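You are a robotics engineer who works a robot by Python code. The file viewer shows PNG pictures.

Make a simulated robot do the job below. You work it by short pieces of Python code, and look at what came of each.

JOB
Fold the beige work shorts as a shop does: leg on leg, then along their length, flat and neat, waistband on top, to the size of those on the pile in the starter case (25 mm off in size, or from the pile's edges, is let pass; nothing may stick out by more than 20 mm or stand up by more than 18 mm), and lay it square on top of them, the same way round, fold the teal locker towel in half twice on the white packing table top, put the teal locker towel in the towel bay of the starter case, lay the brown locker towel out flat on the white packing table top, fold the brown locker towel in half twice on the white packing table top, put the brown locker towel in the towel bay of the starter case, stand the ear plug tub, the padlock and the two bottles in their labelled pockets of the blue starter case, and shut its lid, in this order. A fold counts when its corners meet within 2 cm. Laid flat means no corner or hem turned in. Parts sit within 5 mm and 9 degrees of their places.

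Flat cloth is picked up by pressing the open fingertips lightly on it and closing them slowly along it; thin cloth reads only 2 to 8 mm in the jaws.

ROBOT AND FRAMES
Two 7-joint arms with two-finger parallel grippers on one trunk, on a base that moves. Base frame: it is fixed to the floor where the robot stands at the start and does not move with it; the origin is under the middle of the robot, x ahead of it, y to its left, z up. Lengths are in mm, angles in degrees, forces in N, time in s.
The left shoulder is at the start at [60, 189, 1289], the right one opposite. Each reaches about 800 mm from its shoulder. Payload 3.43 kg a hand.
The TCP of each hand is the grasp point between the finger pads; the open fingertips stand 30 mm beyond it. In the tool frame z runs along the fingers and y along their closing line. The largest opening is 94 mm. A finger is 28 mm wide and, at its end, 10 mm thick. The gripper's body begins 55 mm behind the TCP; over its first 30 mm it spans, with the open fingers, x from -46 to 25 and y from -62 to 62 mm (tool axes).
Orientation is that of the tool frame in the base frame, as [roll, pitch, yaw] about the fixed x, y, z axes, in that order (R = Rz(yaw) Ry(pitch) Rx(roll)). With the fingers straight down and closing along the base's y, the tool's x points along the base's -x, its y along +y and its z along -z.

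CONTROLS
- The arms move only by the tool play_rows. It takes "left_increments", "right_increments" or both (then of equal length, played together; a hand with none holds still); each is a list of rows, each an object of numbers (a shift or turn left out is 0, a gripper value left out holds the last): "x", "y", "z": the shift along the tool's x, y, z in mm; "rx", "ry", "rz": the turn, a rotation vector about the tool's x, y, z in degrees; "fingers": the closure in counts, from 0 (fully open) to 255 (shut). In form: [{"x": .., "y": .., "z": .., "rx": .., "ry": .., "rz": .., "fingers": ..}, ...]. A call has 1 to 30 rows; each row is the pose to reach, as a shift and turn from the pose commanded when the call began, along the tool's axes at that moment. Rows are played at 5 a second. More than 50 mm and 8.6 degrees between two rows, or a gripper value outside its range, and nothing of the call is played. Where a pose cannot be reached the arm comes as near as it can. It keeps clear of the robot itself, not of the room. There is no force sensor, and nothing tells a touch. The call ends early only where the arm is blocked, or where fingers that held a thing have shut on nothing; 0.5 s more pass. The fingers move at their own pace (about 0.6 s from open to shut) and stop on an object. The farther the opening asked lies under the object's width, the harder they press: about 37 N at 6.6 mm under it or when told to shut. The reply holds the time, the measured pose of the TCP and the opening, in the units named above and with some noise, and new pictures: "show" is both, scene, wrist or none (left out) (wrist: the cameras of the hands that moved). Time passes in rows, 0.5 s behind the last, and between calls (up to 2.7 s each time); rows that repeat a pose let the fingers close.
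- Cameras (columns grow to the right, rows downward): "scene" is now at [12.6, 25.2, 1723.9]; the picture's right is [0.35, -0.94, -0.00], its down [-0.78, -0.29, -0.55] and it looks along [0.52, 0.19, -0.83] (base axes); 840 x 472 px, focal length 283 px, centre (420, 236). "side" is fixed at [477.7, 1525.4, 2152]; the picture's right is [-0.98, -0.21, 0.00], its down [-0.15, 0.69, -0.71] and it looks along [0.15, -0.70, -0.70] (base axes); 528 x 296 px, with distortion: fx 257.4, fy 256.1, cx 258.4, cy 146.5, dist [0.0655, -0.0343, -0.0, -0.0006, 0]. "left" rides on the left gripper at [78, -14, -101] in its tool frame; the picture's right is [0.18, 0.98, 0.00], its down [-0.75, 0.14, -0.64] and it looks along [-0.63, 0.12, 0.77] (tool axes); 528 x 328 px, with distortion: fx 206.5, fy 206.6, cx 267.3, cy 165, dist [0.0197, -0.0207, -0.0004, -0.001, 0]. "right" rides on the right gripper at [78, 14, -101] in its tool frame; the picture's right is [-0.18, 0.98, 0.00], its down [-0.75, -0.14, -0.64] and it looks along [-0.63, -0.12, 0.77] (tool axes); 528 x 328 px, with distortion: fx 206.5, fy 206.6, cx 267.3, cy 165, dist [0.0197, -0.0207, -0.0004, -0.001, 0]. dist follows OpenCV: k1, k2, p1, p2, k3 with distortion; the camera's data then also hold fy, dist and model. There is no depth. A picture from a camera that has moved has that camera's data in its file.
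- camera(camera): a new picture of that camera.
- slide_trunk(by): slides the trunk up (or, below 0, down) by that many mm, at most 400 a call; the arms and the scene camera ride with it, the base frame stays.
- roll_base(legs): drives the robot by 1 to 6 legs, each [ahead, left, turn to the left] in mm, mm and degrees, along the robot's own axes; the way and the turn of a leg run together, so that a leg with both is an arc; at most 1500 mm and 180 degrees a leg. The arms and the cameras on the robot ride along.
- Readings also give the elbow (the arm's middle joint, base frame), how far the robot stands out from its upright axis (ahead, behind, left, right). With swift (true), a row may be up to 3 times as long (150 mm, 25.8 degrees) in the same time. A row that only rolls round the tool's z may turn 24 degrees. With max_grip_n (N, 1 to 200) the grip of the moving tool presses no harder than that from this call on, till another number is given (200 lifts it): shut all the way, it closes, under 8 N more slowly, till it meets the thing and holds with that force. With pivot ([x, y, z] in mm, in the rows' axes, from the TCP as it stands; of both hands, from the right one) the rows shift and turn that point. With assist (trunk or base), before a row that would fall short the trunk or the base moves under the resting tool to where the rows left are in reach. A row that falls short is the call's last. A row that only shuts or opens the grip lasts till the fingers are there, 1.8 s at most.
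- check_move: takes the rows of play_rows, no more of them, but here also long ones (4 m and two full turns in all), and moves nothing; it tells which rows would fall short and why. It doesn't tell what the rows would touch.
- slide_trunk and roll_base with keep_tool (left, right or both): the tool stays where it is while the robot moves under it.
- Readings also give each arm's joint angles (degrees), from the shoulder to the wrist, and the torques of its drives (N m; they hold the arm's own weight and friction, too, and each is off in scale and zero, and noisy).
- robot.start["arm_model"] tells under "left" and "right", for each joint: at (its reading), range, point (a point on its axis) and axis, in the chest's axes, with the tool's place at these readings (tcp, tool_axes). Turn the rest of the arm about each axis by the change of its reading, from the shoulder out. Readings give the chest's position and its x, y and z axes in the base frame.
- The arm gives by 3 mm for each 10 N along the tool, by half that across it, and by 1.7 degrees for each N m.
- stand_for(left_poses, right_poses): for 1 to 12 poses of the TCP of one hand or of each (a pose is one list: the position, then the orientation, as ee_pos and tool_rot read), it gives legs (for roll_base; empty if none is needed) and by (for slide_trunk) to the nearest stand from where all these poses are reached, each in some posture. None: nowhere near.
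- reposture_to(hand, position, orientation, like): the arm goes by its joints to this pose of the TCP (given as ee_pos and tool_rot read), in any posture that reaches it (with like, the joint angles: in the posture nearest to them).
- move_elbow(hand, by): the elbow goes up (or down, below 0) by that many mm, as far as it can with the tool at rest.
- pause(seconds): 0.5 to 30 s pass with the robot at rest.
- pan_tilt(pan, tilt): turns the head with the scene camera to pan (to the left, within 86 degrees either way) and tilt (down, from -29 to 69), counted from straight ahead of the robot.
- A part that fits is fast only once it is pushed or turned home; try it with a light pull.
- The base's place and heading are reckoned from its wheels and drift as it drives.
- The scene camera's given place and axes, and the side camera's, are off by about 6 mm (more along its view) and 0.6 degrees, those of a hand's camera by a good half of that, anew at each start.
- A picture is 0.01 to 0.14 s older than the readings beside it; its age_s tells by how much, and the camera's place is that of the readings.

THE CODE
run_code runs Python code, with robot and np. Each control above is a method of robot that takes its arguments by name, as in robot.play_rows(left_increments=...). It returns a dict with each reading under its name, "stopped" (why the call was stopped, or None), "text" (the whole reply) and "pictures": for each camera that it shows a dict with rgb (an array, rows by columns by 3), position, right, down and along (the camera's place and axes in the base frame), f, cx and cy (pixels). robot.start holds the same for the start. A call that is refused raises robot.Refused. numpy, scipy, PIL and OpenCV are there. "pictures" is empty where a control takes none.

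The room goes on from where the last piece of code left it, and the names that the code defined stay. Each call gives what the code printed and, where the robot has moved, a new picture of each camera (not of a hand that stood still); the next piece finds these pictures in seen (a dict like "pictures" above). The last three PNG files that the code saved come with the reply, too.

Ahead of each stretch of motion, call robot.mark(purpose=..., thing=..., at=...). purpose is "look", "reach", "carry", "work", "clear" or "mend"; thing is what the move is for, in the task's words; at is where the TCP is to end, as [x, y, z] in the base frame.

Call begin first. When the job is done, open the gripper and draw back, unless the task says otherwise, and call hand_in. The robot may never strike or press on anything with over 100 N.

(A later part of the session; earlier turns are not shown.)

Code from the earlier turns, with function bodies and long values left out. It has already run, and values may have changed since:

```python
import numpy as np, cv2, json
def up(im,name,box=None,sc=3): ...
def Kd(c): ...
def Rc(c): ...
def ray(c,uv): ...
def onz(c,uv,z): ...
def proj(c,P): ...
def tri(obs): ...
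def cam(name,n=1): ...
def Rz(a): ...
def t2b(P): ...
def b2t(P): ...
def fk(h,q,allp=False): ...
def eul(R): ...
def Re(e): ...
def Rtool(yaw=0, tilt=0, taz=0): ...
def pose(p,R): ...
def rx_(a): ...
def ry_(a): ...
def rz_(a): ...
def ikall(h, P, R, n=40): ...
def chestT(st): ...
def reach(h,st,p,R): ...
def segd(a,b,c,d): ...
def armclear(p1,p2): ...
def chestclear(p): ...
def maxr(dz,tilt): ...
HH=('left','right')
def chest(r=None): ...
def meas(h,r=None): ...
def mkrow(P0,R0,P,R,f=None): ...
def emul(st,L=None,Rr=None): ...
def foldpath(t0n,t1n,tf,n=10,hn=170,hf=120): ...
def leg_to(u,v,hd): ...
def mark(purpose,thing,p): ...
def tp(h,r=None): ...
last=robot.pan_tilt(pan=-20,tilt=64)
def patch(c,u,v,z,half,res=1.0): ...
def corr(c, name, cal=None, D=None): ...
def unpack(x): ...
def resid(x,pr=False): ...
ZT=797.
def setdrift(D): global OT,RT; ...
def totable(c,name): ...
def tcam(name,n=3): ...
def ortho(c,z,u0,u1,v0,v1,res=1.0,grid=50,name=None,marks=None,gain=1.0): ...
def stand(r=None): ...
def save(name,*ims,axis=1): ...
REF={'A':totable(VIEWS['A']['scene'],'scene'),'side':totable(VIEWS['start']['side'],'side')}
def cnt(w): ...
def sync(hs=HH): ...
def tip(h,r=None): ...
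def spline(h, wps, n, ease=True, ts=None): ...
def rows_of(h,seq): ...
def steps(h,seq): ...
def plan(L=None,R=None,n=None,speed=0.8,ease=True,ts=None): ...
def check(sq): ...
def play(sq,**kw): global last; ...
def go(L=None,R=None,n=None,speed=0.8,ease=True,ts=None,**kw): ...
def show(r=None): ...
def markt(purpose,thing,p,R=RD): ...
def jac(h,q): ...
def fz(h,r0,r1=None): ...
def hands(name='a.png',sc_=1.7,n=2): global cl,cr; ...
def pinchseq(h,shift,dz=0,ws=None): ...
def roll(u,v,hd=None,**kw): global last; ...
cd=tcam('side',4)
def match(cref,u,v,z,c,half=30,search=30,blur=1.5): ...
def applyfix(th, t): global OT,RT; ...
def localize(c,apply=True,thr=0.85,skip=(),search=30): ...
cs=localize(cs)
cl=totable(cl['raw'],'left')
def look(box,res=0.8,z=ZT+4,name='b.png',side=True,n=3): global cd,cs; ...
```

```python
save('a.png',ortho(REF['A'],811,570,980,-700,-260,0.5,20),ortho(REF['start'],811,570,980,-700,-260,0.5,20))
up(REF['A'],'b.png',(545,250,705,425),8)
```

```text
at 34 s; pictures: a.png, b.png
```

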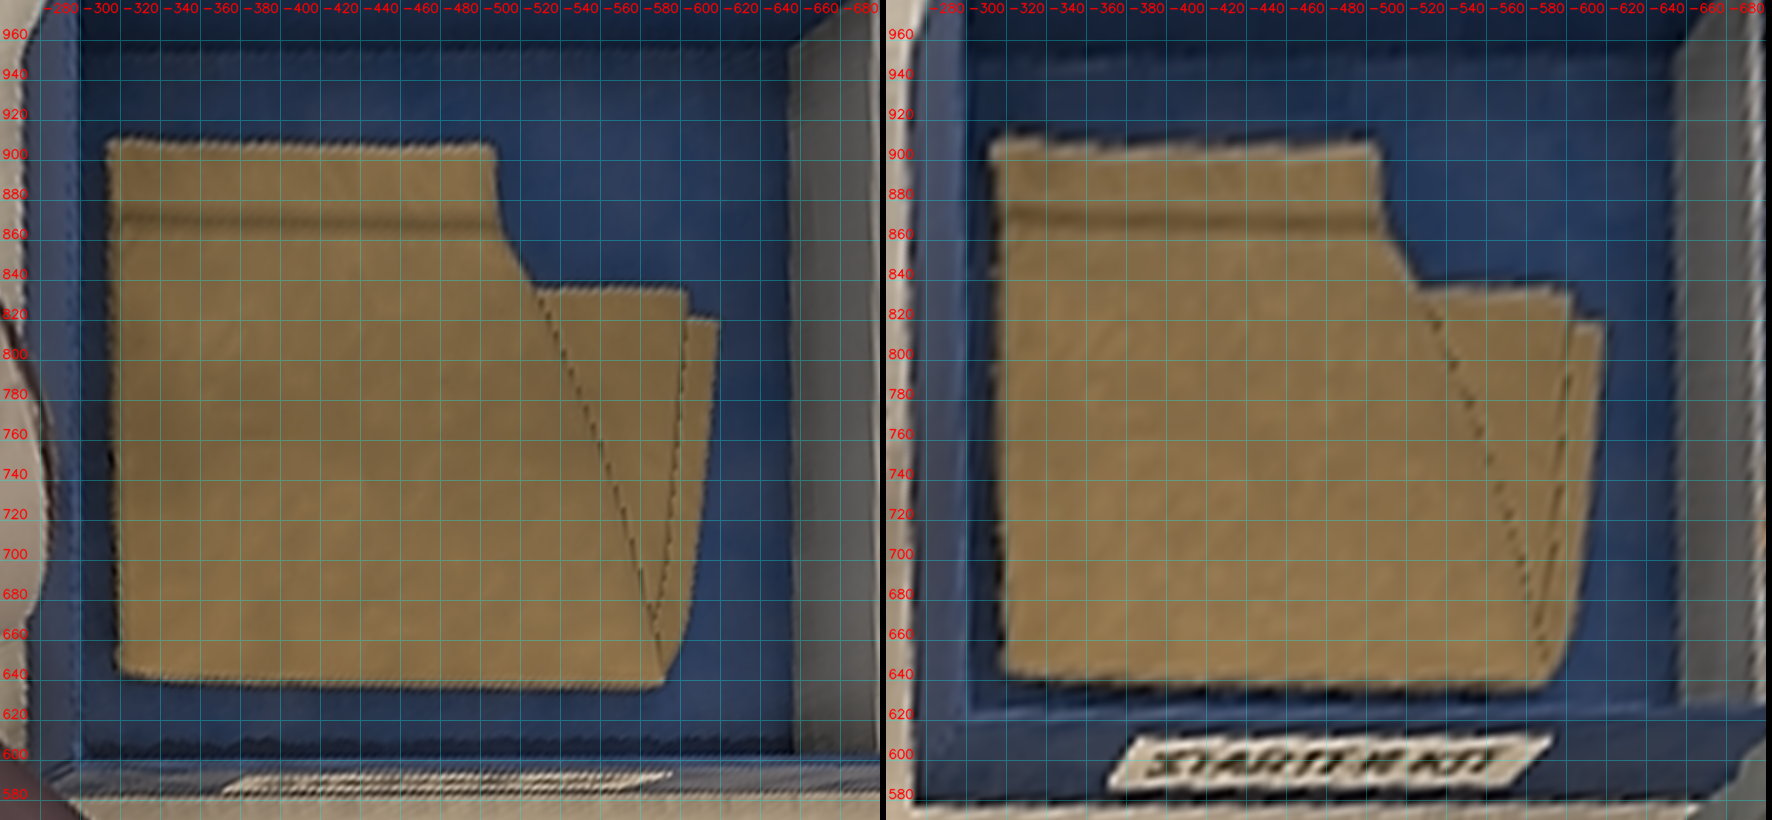

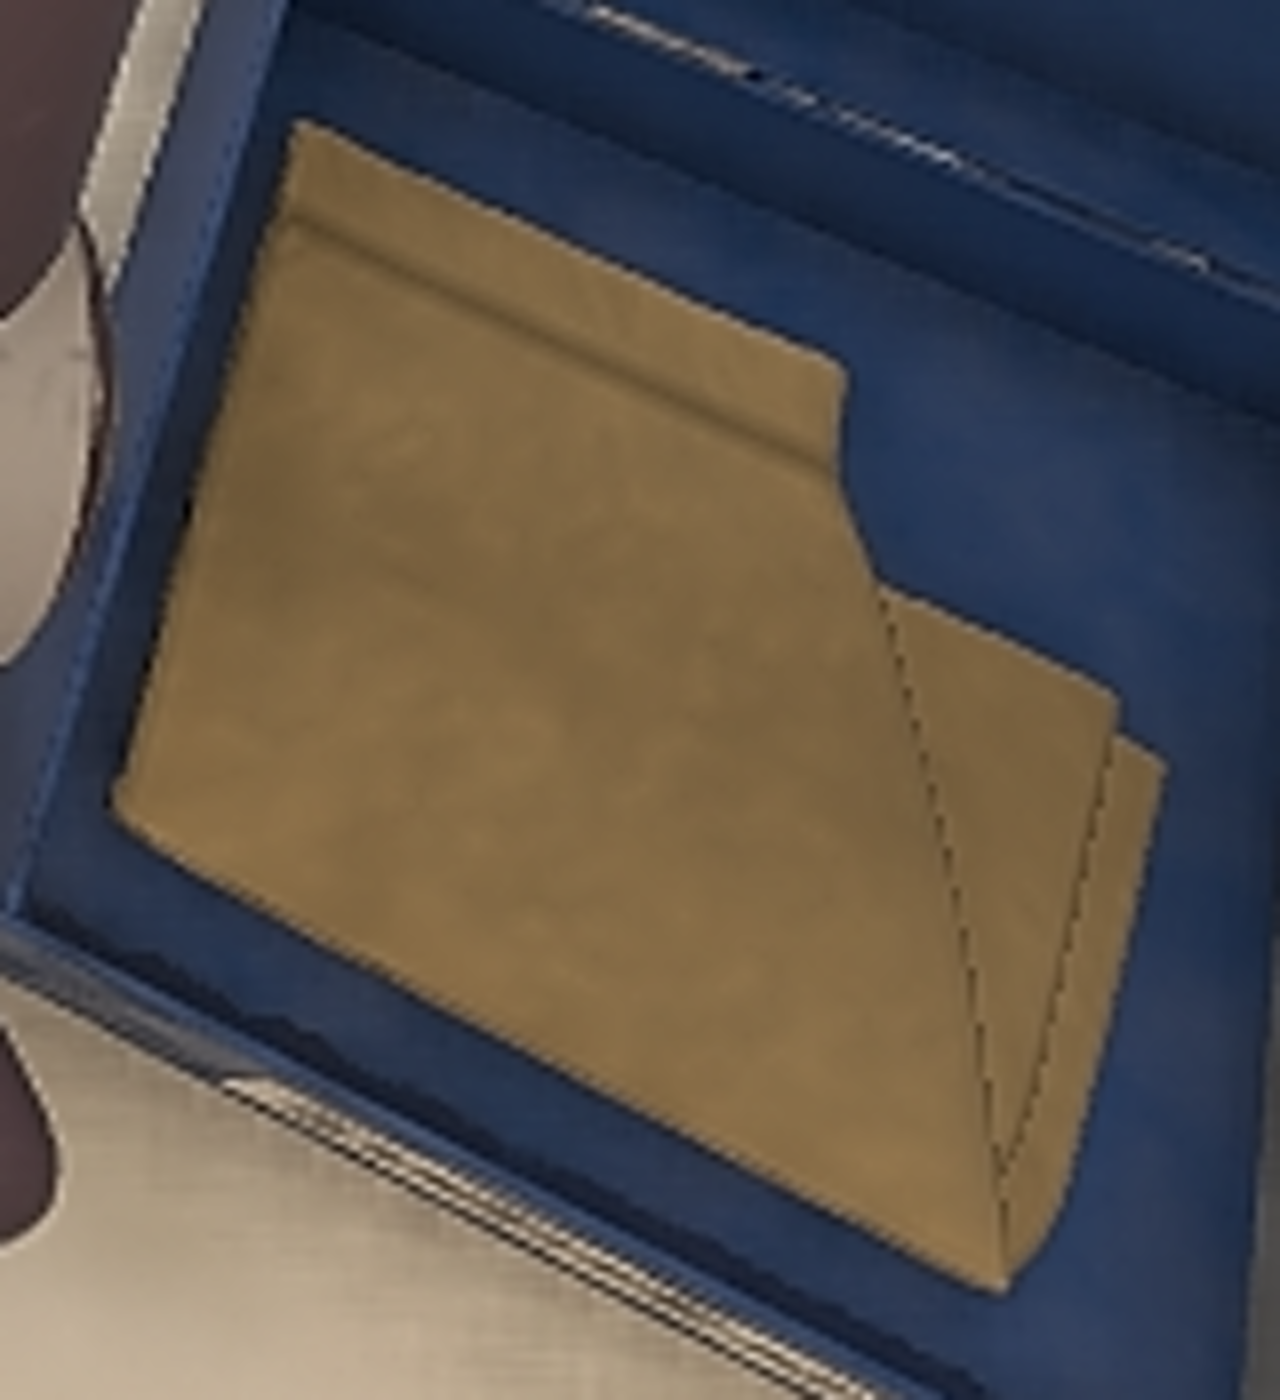

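```python
markt('work','beige work shorts',[590,-141,804])
go([([584,-122,807],),([590,-141,803],)],[([1011,2,817],),([1011,-24,812],)],n=6); show()
hands()
```

```text
t 35.6 stop None stand [ 411.  -270.2   47.7 1179.9]
  left tip [ 589.6 -141.4  803.1] err [-0.4 -0.4  0.1] z [-0.0, -0.01, -1.0] w 37.7 q [-56.4, 41.6, 31.8, 110.4, -3.9, -3.8, 12.5] tq [-0.14, -10.59, -8.19, 0.09, -0.05, -0.13, 0.03]
  right tip [1010.7  -23.   812.6] err [-0.3  1.   0.6] z [0.29, 0.01, -0.96] w 40.1 q [4.7, 63.7, 15.6, 67.7, -30.2, 22.9, 69.7] tq [-0.7, -14.97, -7.35, -3.87, -0.2, 0.22, -0.03]
at 36 s; pictures: scene, right, left, side, a.png
```

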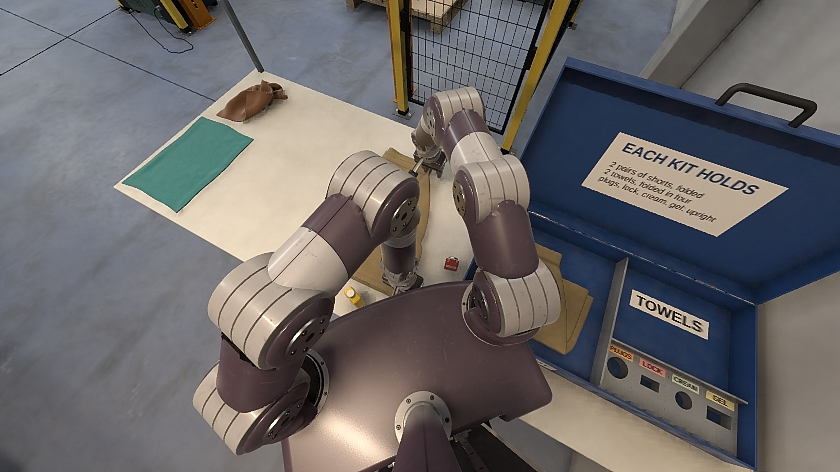

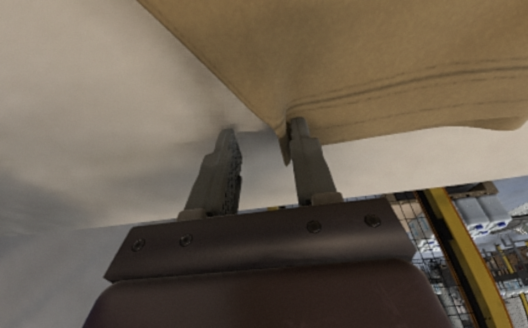

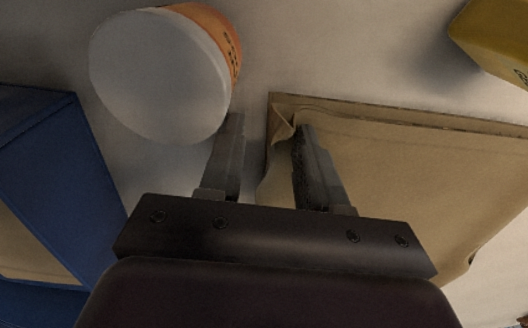

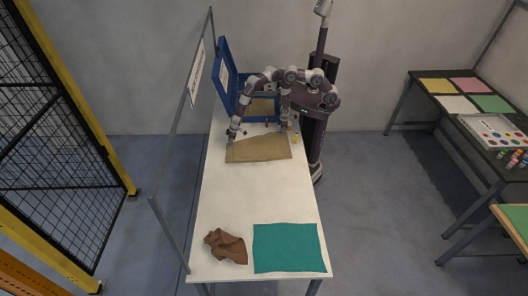

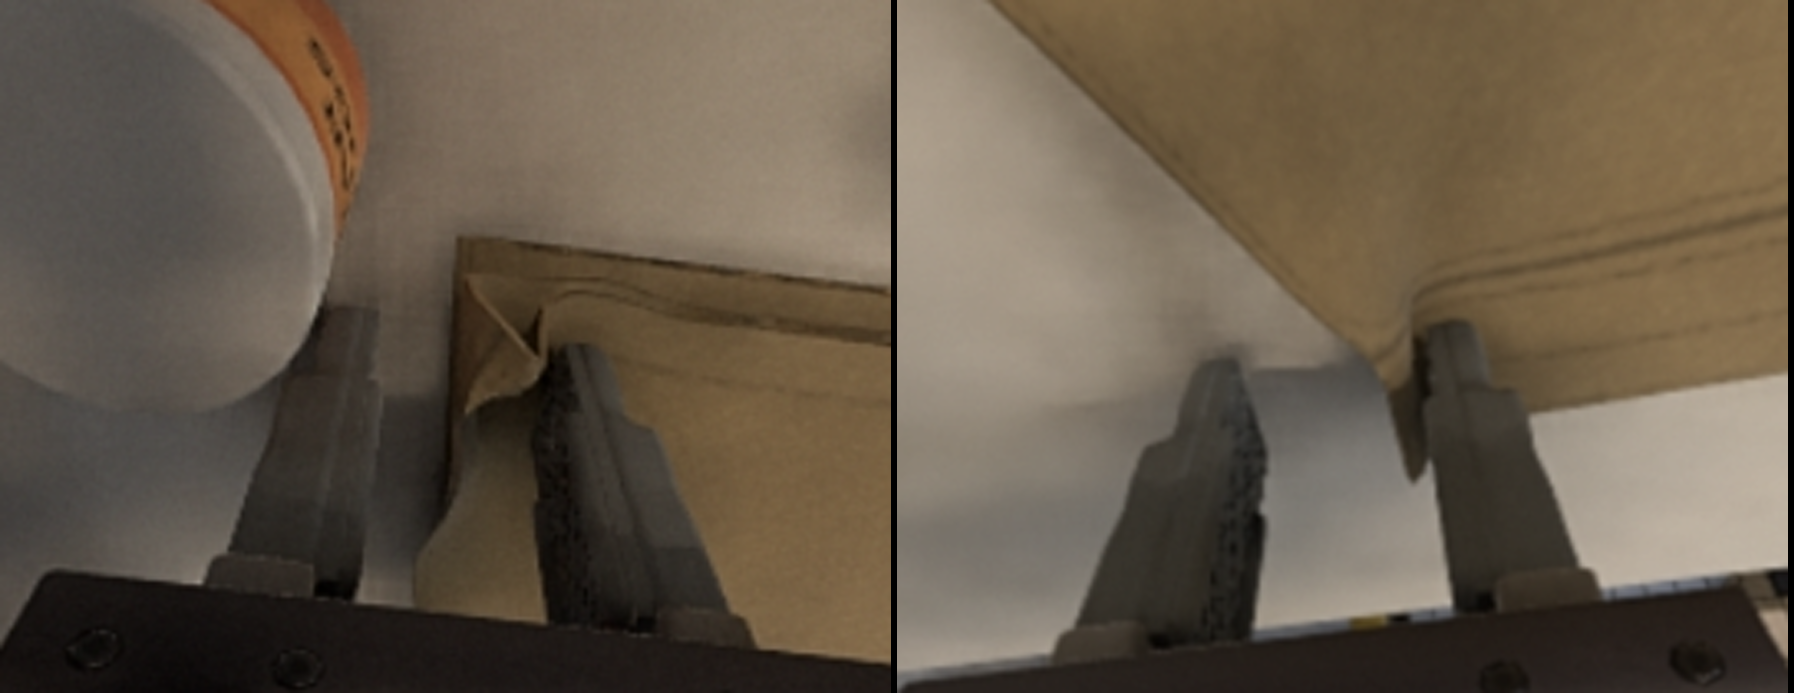

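```python
c1l=tcam('left',6);c1r=tcam('right',6)
markt('clear','beige work shorts',[590,-125,850])
go([([590,-138,820],),([592,-125,850],)],[([1011,-20,828],),([1020,-5,858],)],n=4); show()
cl=tcam('left',6);cr=tcam('right',6)
def zoom(c,box,sc_=8,gain=1.5):
    a=c['rgb'][box[1]:box[3],box[0]:box[2]]
    return np.clip(cv2.resize(np.ascontiguousarray(a),None,fx=sc_,fy=sc_,interpolation=cv2.INTER_CUBIC)*float(gain),0,255).astype(np.uint8)
save('a.png',zoom(c1l,(240,85,350,185)),zoom(cl,(220,60,330,160)))
save('b.png',zoom(c1r,(240,85,350,185)),zoom(cr,(210,60,320,160)))
look((480,1080,-300,250),0.7,name='c.png')
```

```text
NOT MOVED: left hand would fall short: row 3, 4 (row 3: the arm would meet the robot's body; short by 14.0 mm and 0.0 degrees; the last pose is in reach with the trunk moved by 50.0 mm; with assist the robot looks for a place from which the rows are in reach)
t 35.6 stop None stand [ 411.  -270.2   47.7 1179.9]
  left tip [ 589.6 -141.4  803.1] err [-0.4 -0.4  0.1] z [-0.0, -0.01, -1.0] w 37.7 q [-56.4, 41.6, 31.8, 110.4, -3.9, -3.8, 12.5] tq [-0.14, -10.59, -8.19, 0.09, -0.05, -0.13, 0.03]
  right tip [1010.7  -23.   812.6] err [-0.3  1.   0.6] z [0.29, 0.01, -0.96] w 40.1 q [4.7, 63.7, 15.6, 67.7, -30.2, 22.9, 69.7] tq [-0.7, -14.97, -7.35, -3.87, -0.2, 0.22, -0.03]
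at 36 s; pictures: scene, side, a.png, b.png, c.png
```

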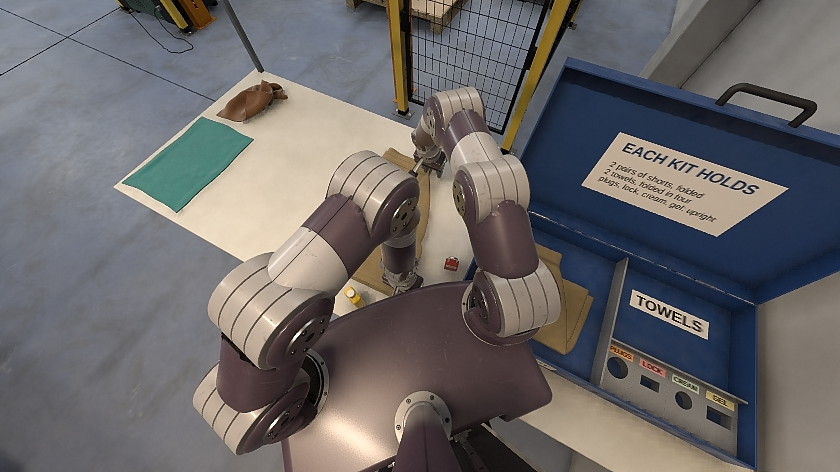

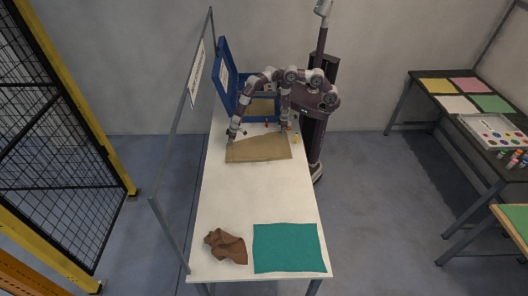

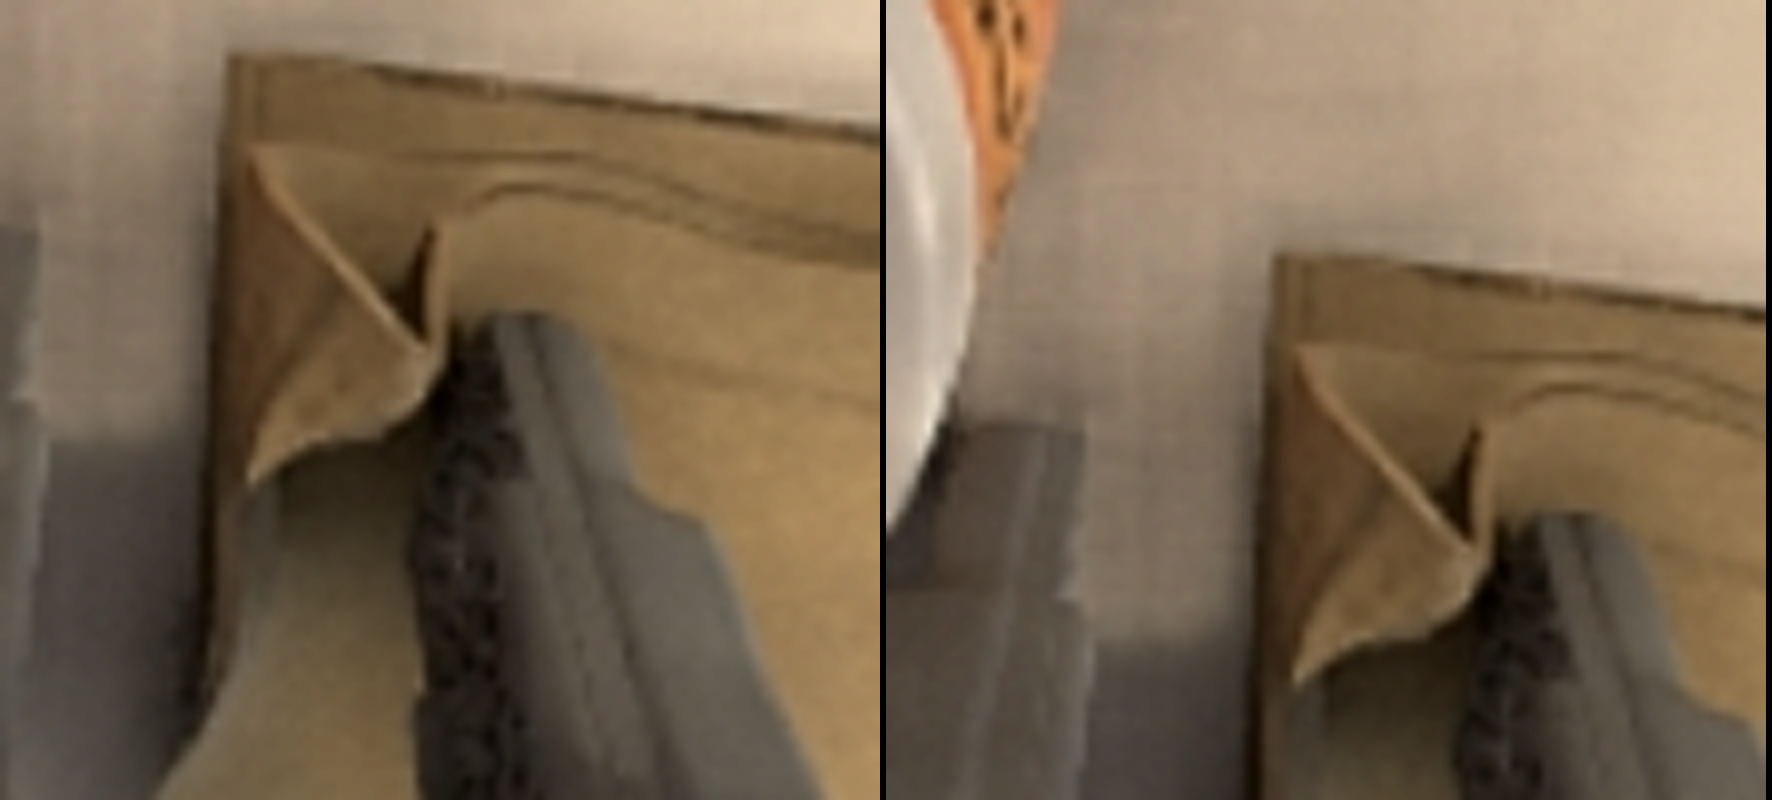

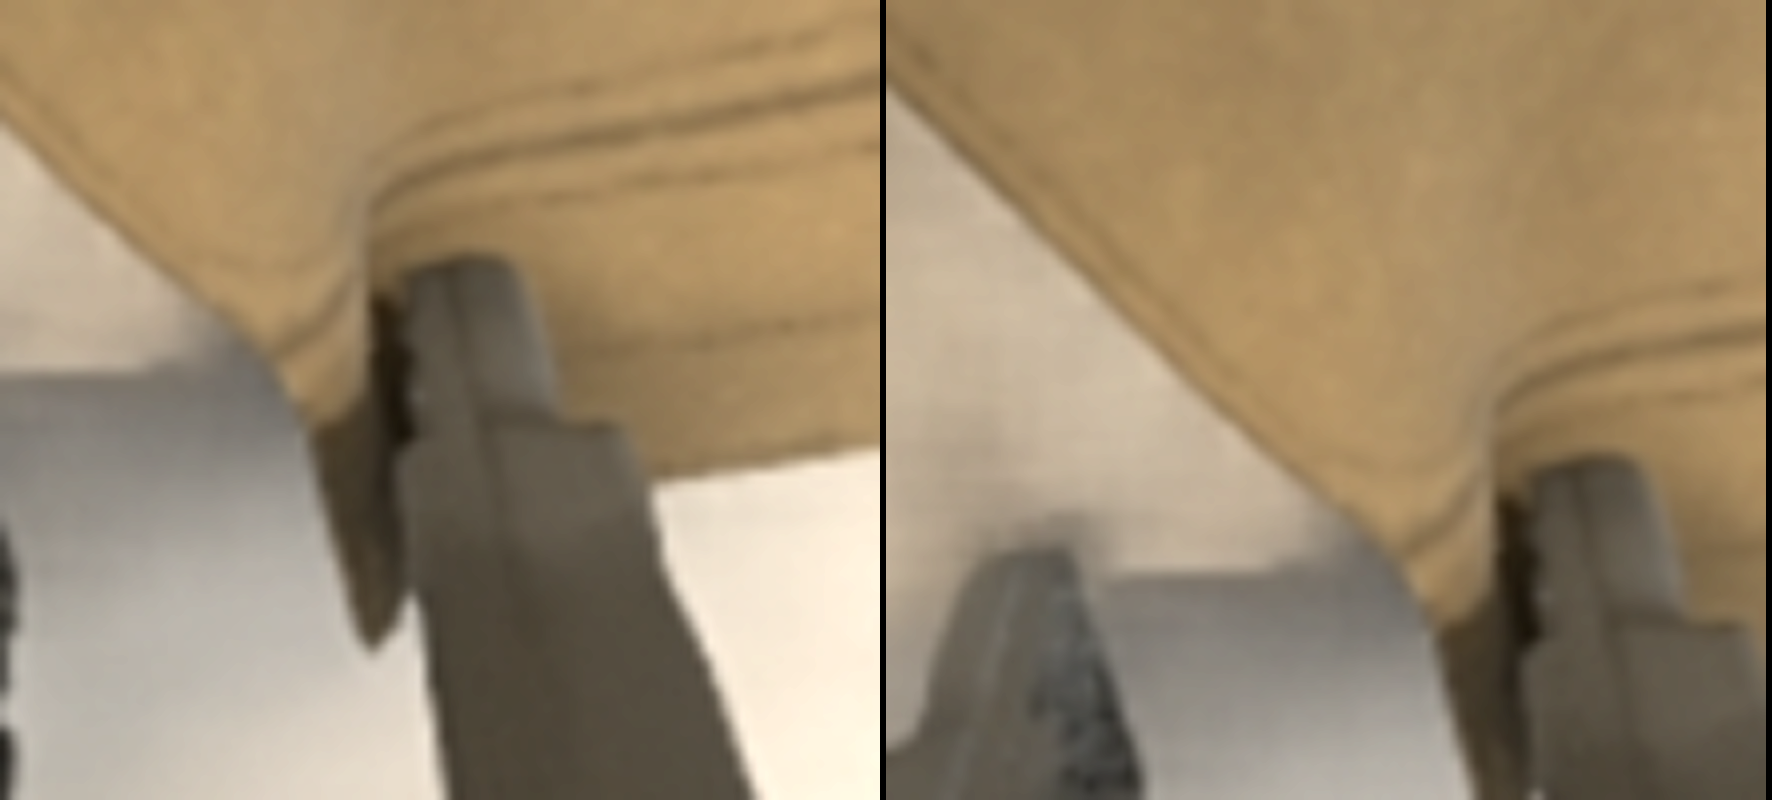

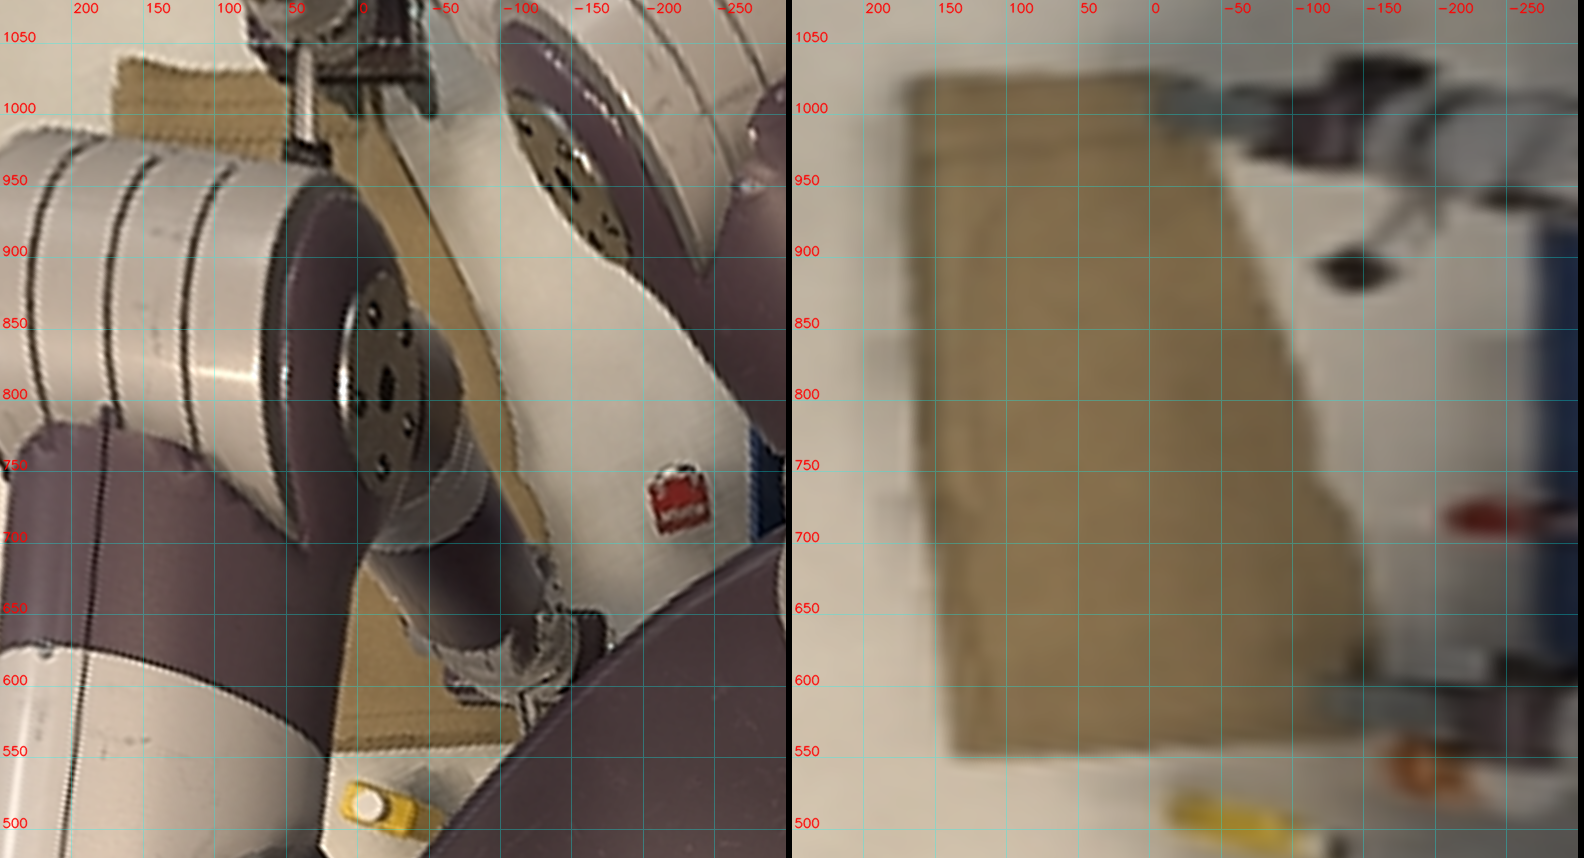

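```python
def trunk(by,**kw):
    global last
    last=robot.slide_trunk(by=float(by),**kw); sync()
    if last['stopped']: print('STOPPED',last['stopped'])
markt('clear','beige work shorts',[590,-141,848])
trunk(45); show()
c2l=tcam('left',6);c2r=tcam('right',6)
last=robot.pause(seconds=4)
cl=tcam('left',6);cr=tcam('right',6)
save('a.png',zoom(c2l,(220,40,330,140)),zoom(cl,(220,40,330,140)))
save('b.png',zoom(c2r,(210,50,320,150)),zoom(cr,(210,50,320,150)))
```

```text
t 36.7 stop None stand [ 411.1 -270.4   47.7 1225.3]
  left tip [ 590.3 -141.4  847. ] err [0. 0. 0.] z [-0.0, -0.01, -1.0] w 37.7 q [-56.4, 42.0, 31.5, 110.6, -4.9, -4.2, 13.5] tq [-0.83, -11.16, -8.43, 0.34, 0.04, 0.07, 0.06]
  right tip [1010.7  -23.   857.1] err [0. 0. 0.] z [0.29, 0.0, -0.96] w 40.1 q [4.6, 63.9, 15.0, 68.1, -30.6, 22.9, 70.2] tq [-0.65, -16.7, -7.77, -4.03, -0.26, -0.02, 0.06]
at 41 s; pictures: scene, right, left, side, a.png, b.png
```

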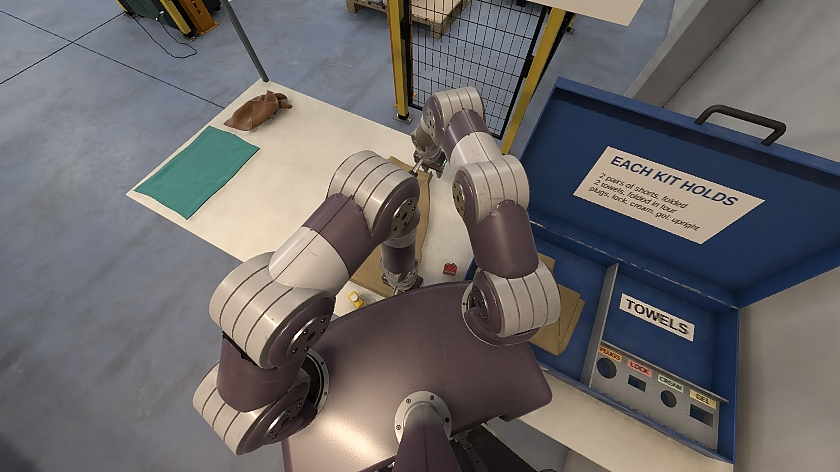

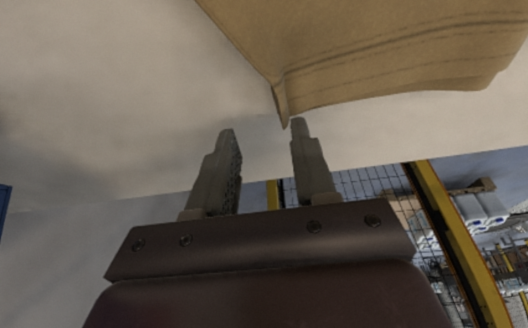

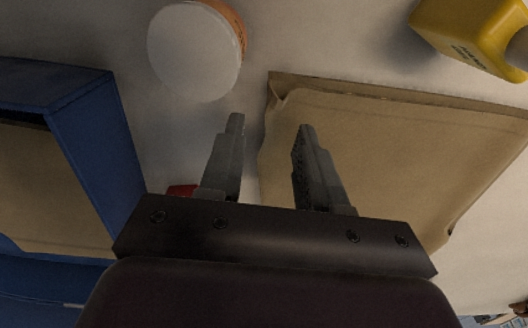

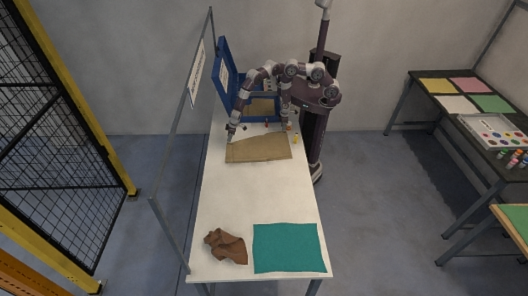

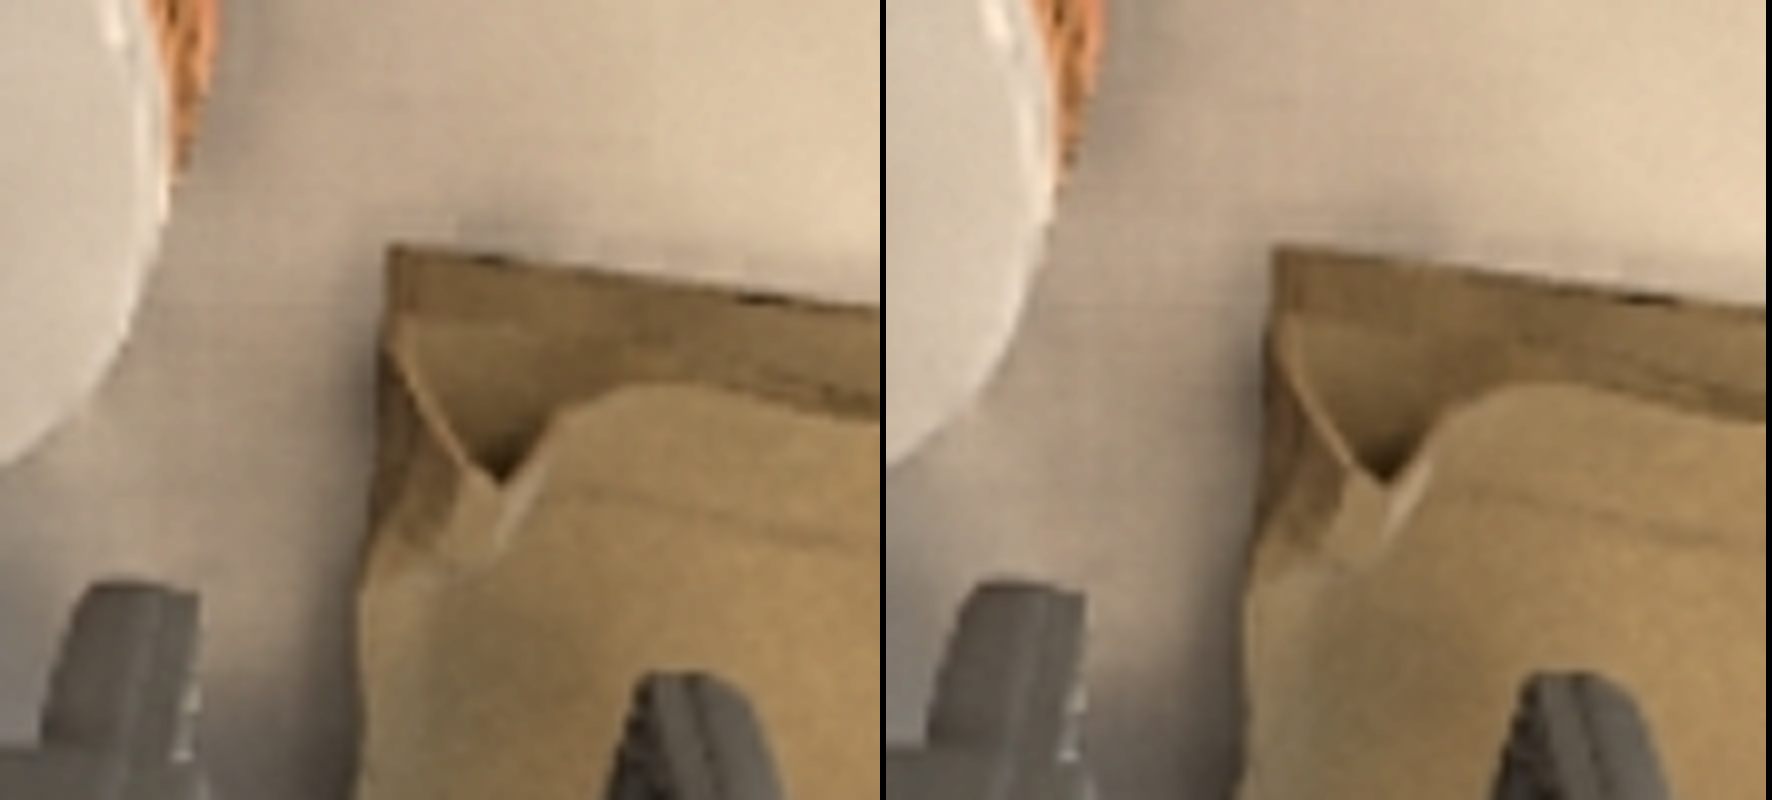

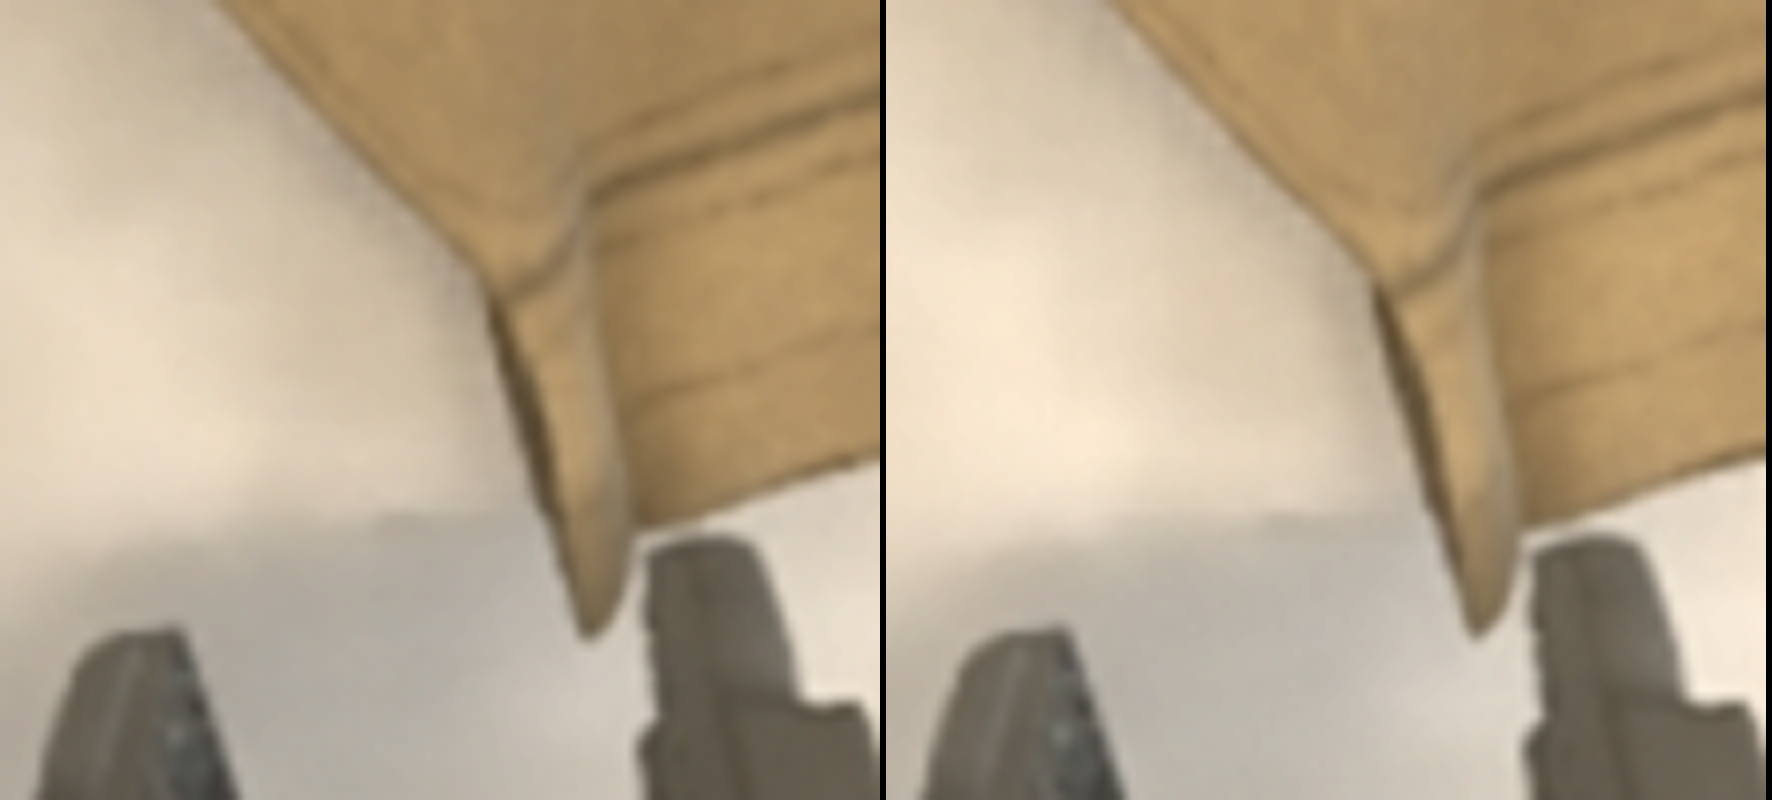

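```python
print('waist apex',tri([(c1r,(286.5,166.3)),(cr,(284,130))]))
print('seam line foot',tri([(c1r,(240+375/8,85+205/8)),(cr,(210+592/8,50+195/8))]))
print('hem low corner',tri([(c1l,(240+232/8,85+55/8)),(cl,(220+388/8,40+245/8))]))
print('hem up corner',tri([(c1l,(240+255/8,85+148/8)),(cl,(220+390/8,40+318/8))]))
for z in (810,815,820): print(z,onz(cl,(282.5,101),z),onz(cl,(280,109),z))
save('a.png',ortho(cl,803,530,760,-200,200,0.4,20,gain=1.4),ortho(cr,813,920,1080,-80,200,0.4,20,gain=1.3))
```

```text
waist apex (array([1057.2,  -12.4,  812.9]), [array([ 0.9, -0.1]), array([-0.8,  0.1])])
seam line foot (array([1005.1,   -5.2,  797.8]), [array([ 1.2, -0.2]), array([-1. ,  0.1])])
hem low corner (array([ 558.8, -146. ,  809.8]), [array([-0.1, -0. ]), array([ 0., -0.])])
hem up corner (array([ 562.9, -144.3,  817.2]), [array([-1.3,  0.2]), array([ 1. , -0.2])])
810 [ 580.6 -129.9  810. ] [ 588.  -130.4  810. ]
815 [ 578.6 -130.6  815. ] [ 585.8 -131.2  815. ]
820 [ 576.6 -131.4  820. ] [ 583.6 -131.9  820. ]
at 41 s; pictures: a.png
```

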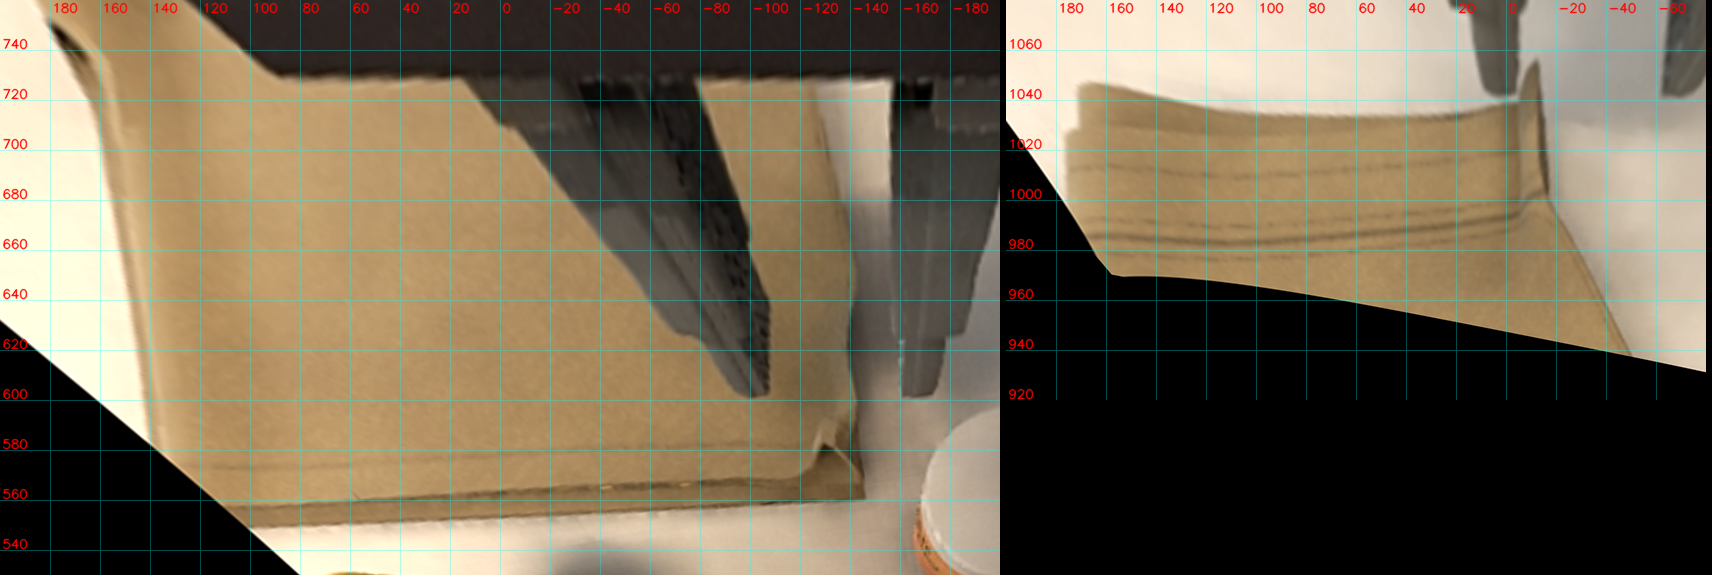

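```python
markt('mend','beige work shorts',[577,-132,801])
r0=last
go([([579,-130,836],None,4),([577,-131,815],None,3),([577,-134,799],None,3)],[([1020,-8,848],None,4),([1021,-10,830],None,3),([1021,-17,808],None,3)],n=9,ease=False,ts=[0.45,0.7,1]); show()
for h in HH: print(h,fz(h,r0))
c3l=tcam('left',3);c3r=tcam('right',3)
go([([577,-134,799],None,16)],[([1021,-18,808],None,18)],n=2,ease=False)
cl=tcam('left',3);cr=tcam('right',3)
save('a.png',zoom(c3l,(220,70,330,170)),zoom(cl,(220,70,330,170)))
save('b.png',zoom(c3r,(210,80,320,180)),zoom(cr,(210,80,320,180)))
```

```text
t 43.4 stop None stand [ 411.1 -270.3   47.7 1225.2]
  left tip [ 576.1 -133.9  802.7] err [-0.9  0.1  3.7] z [-0.0, -0.01, -1.0] w 3.1 q [-55.2, 48.8, 35.7, 105.2, -1.5, -9.8, 9.0] tq [0.13, -7.87, -4.85, 1.26, 0.32, 0.0, -0.15]
  right tip [1021.3  -16.3  810.8] err [0.3 0.7 2.8] z [0.29, 0.01, -0.96] w 3.1 q [5.0, 74.7, 12.6, 58.5, -28.7, 23.8, 68.0] tq [-0.7, -13.42, -6.1, -2.79, -0.15, 0.36, 0.02]
left (np.float64(13.807538486811655), [0.82, 3.1, 3.3, 1.08, 0.28, -0.07, -0.2])
right (np.float64(4.8864398599983545), [0.46, 2.86, 1.69, 0.93, 0.1, 0.34, -0.04])
at 44 s; pictures: scene, right, left, side, a.png, b.png
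```

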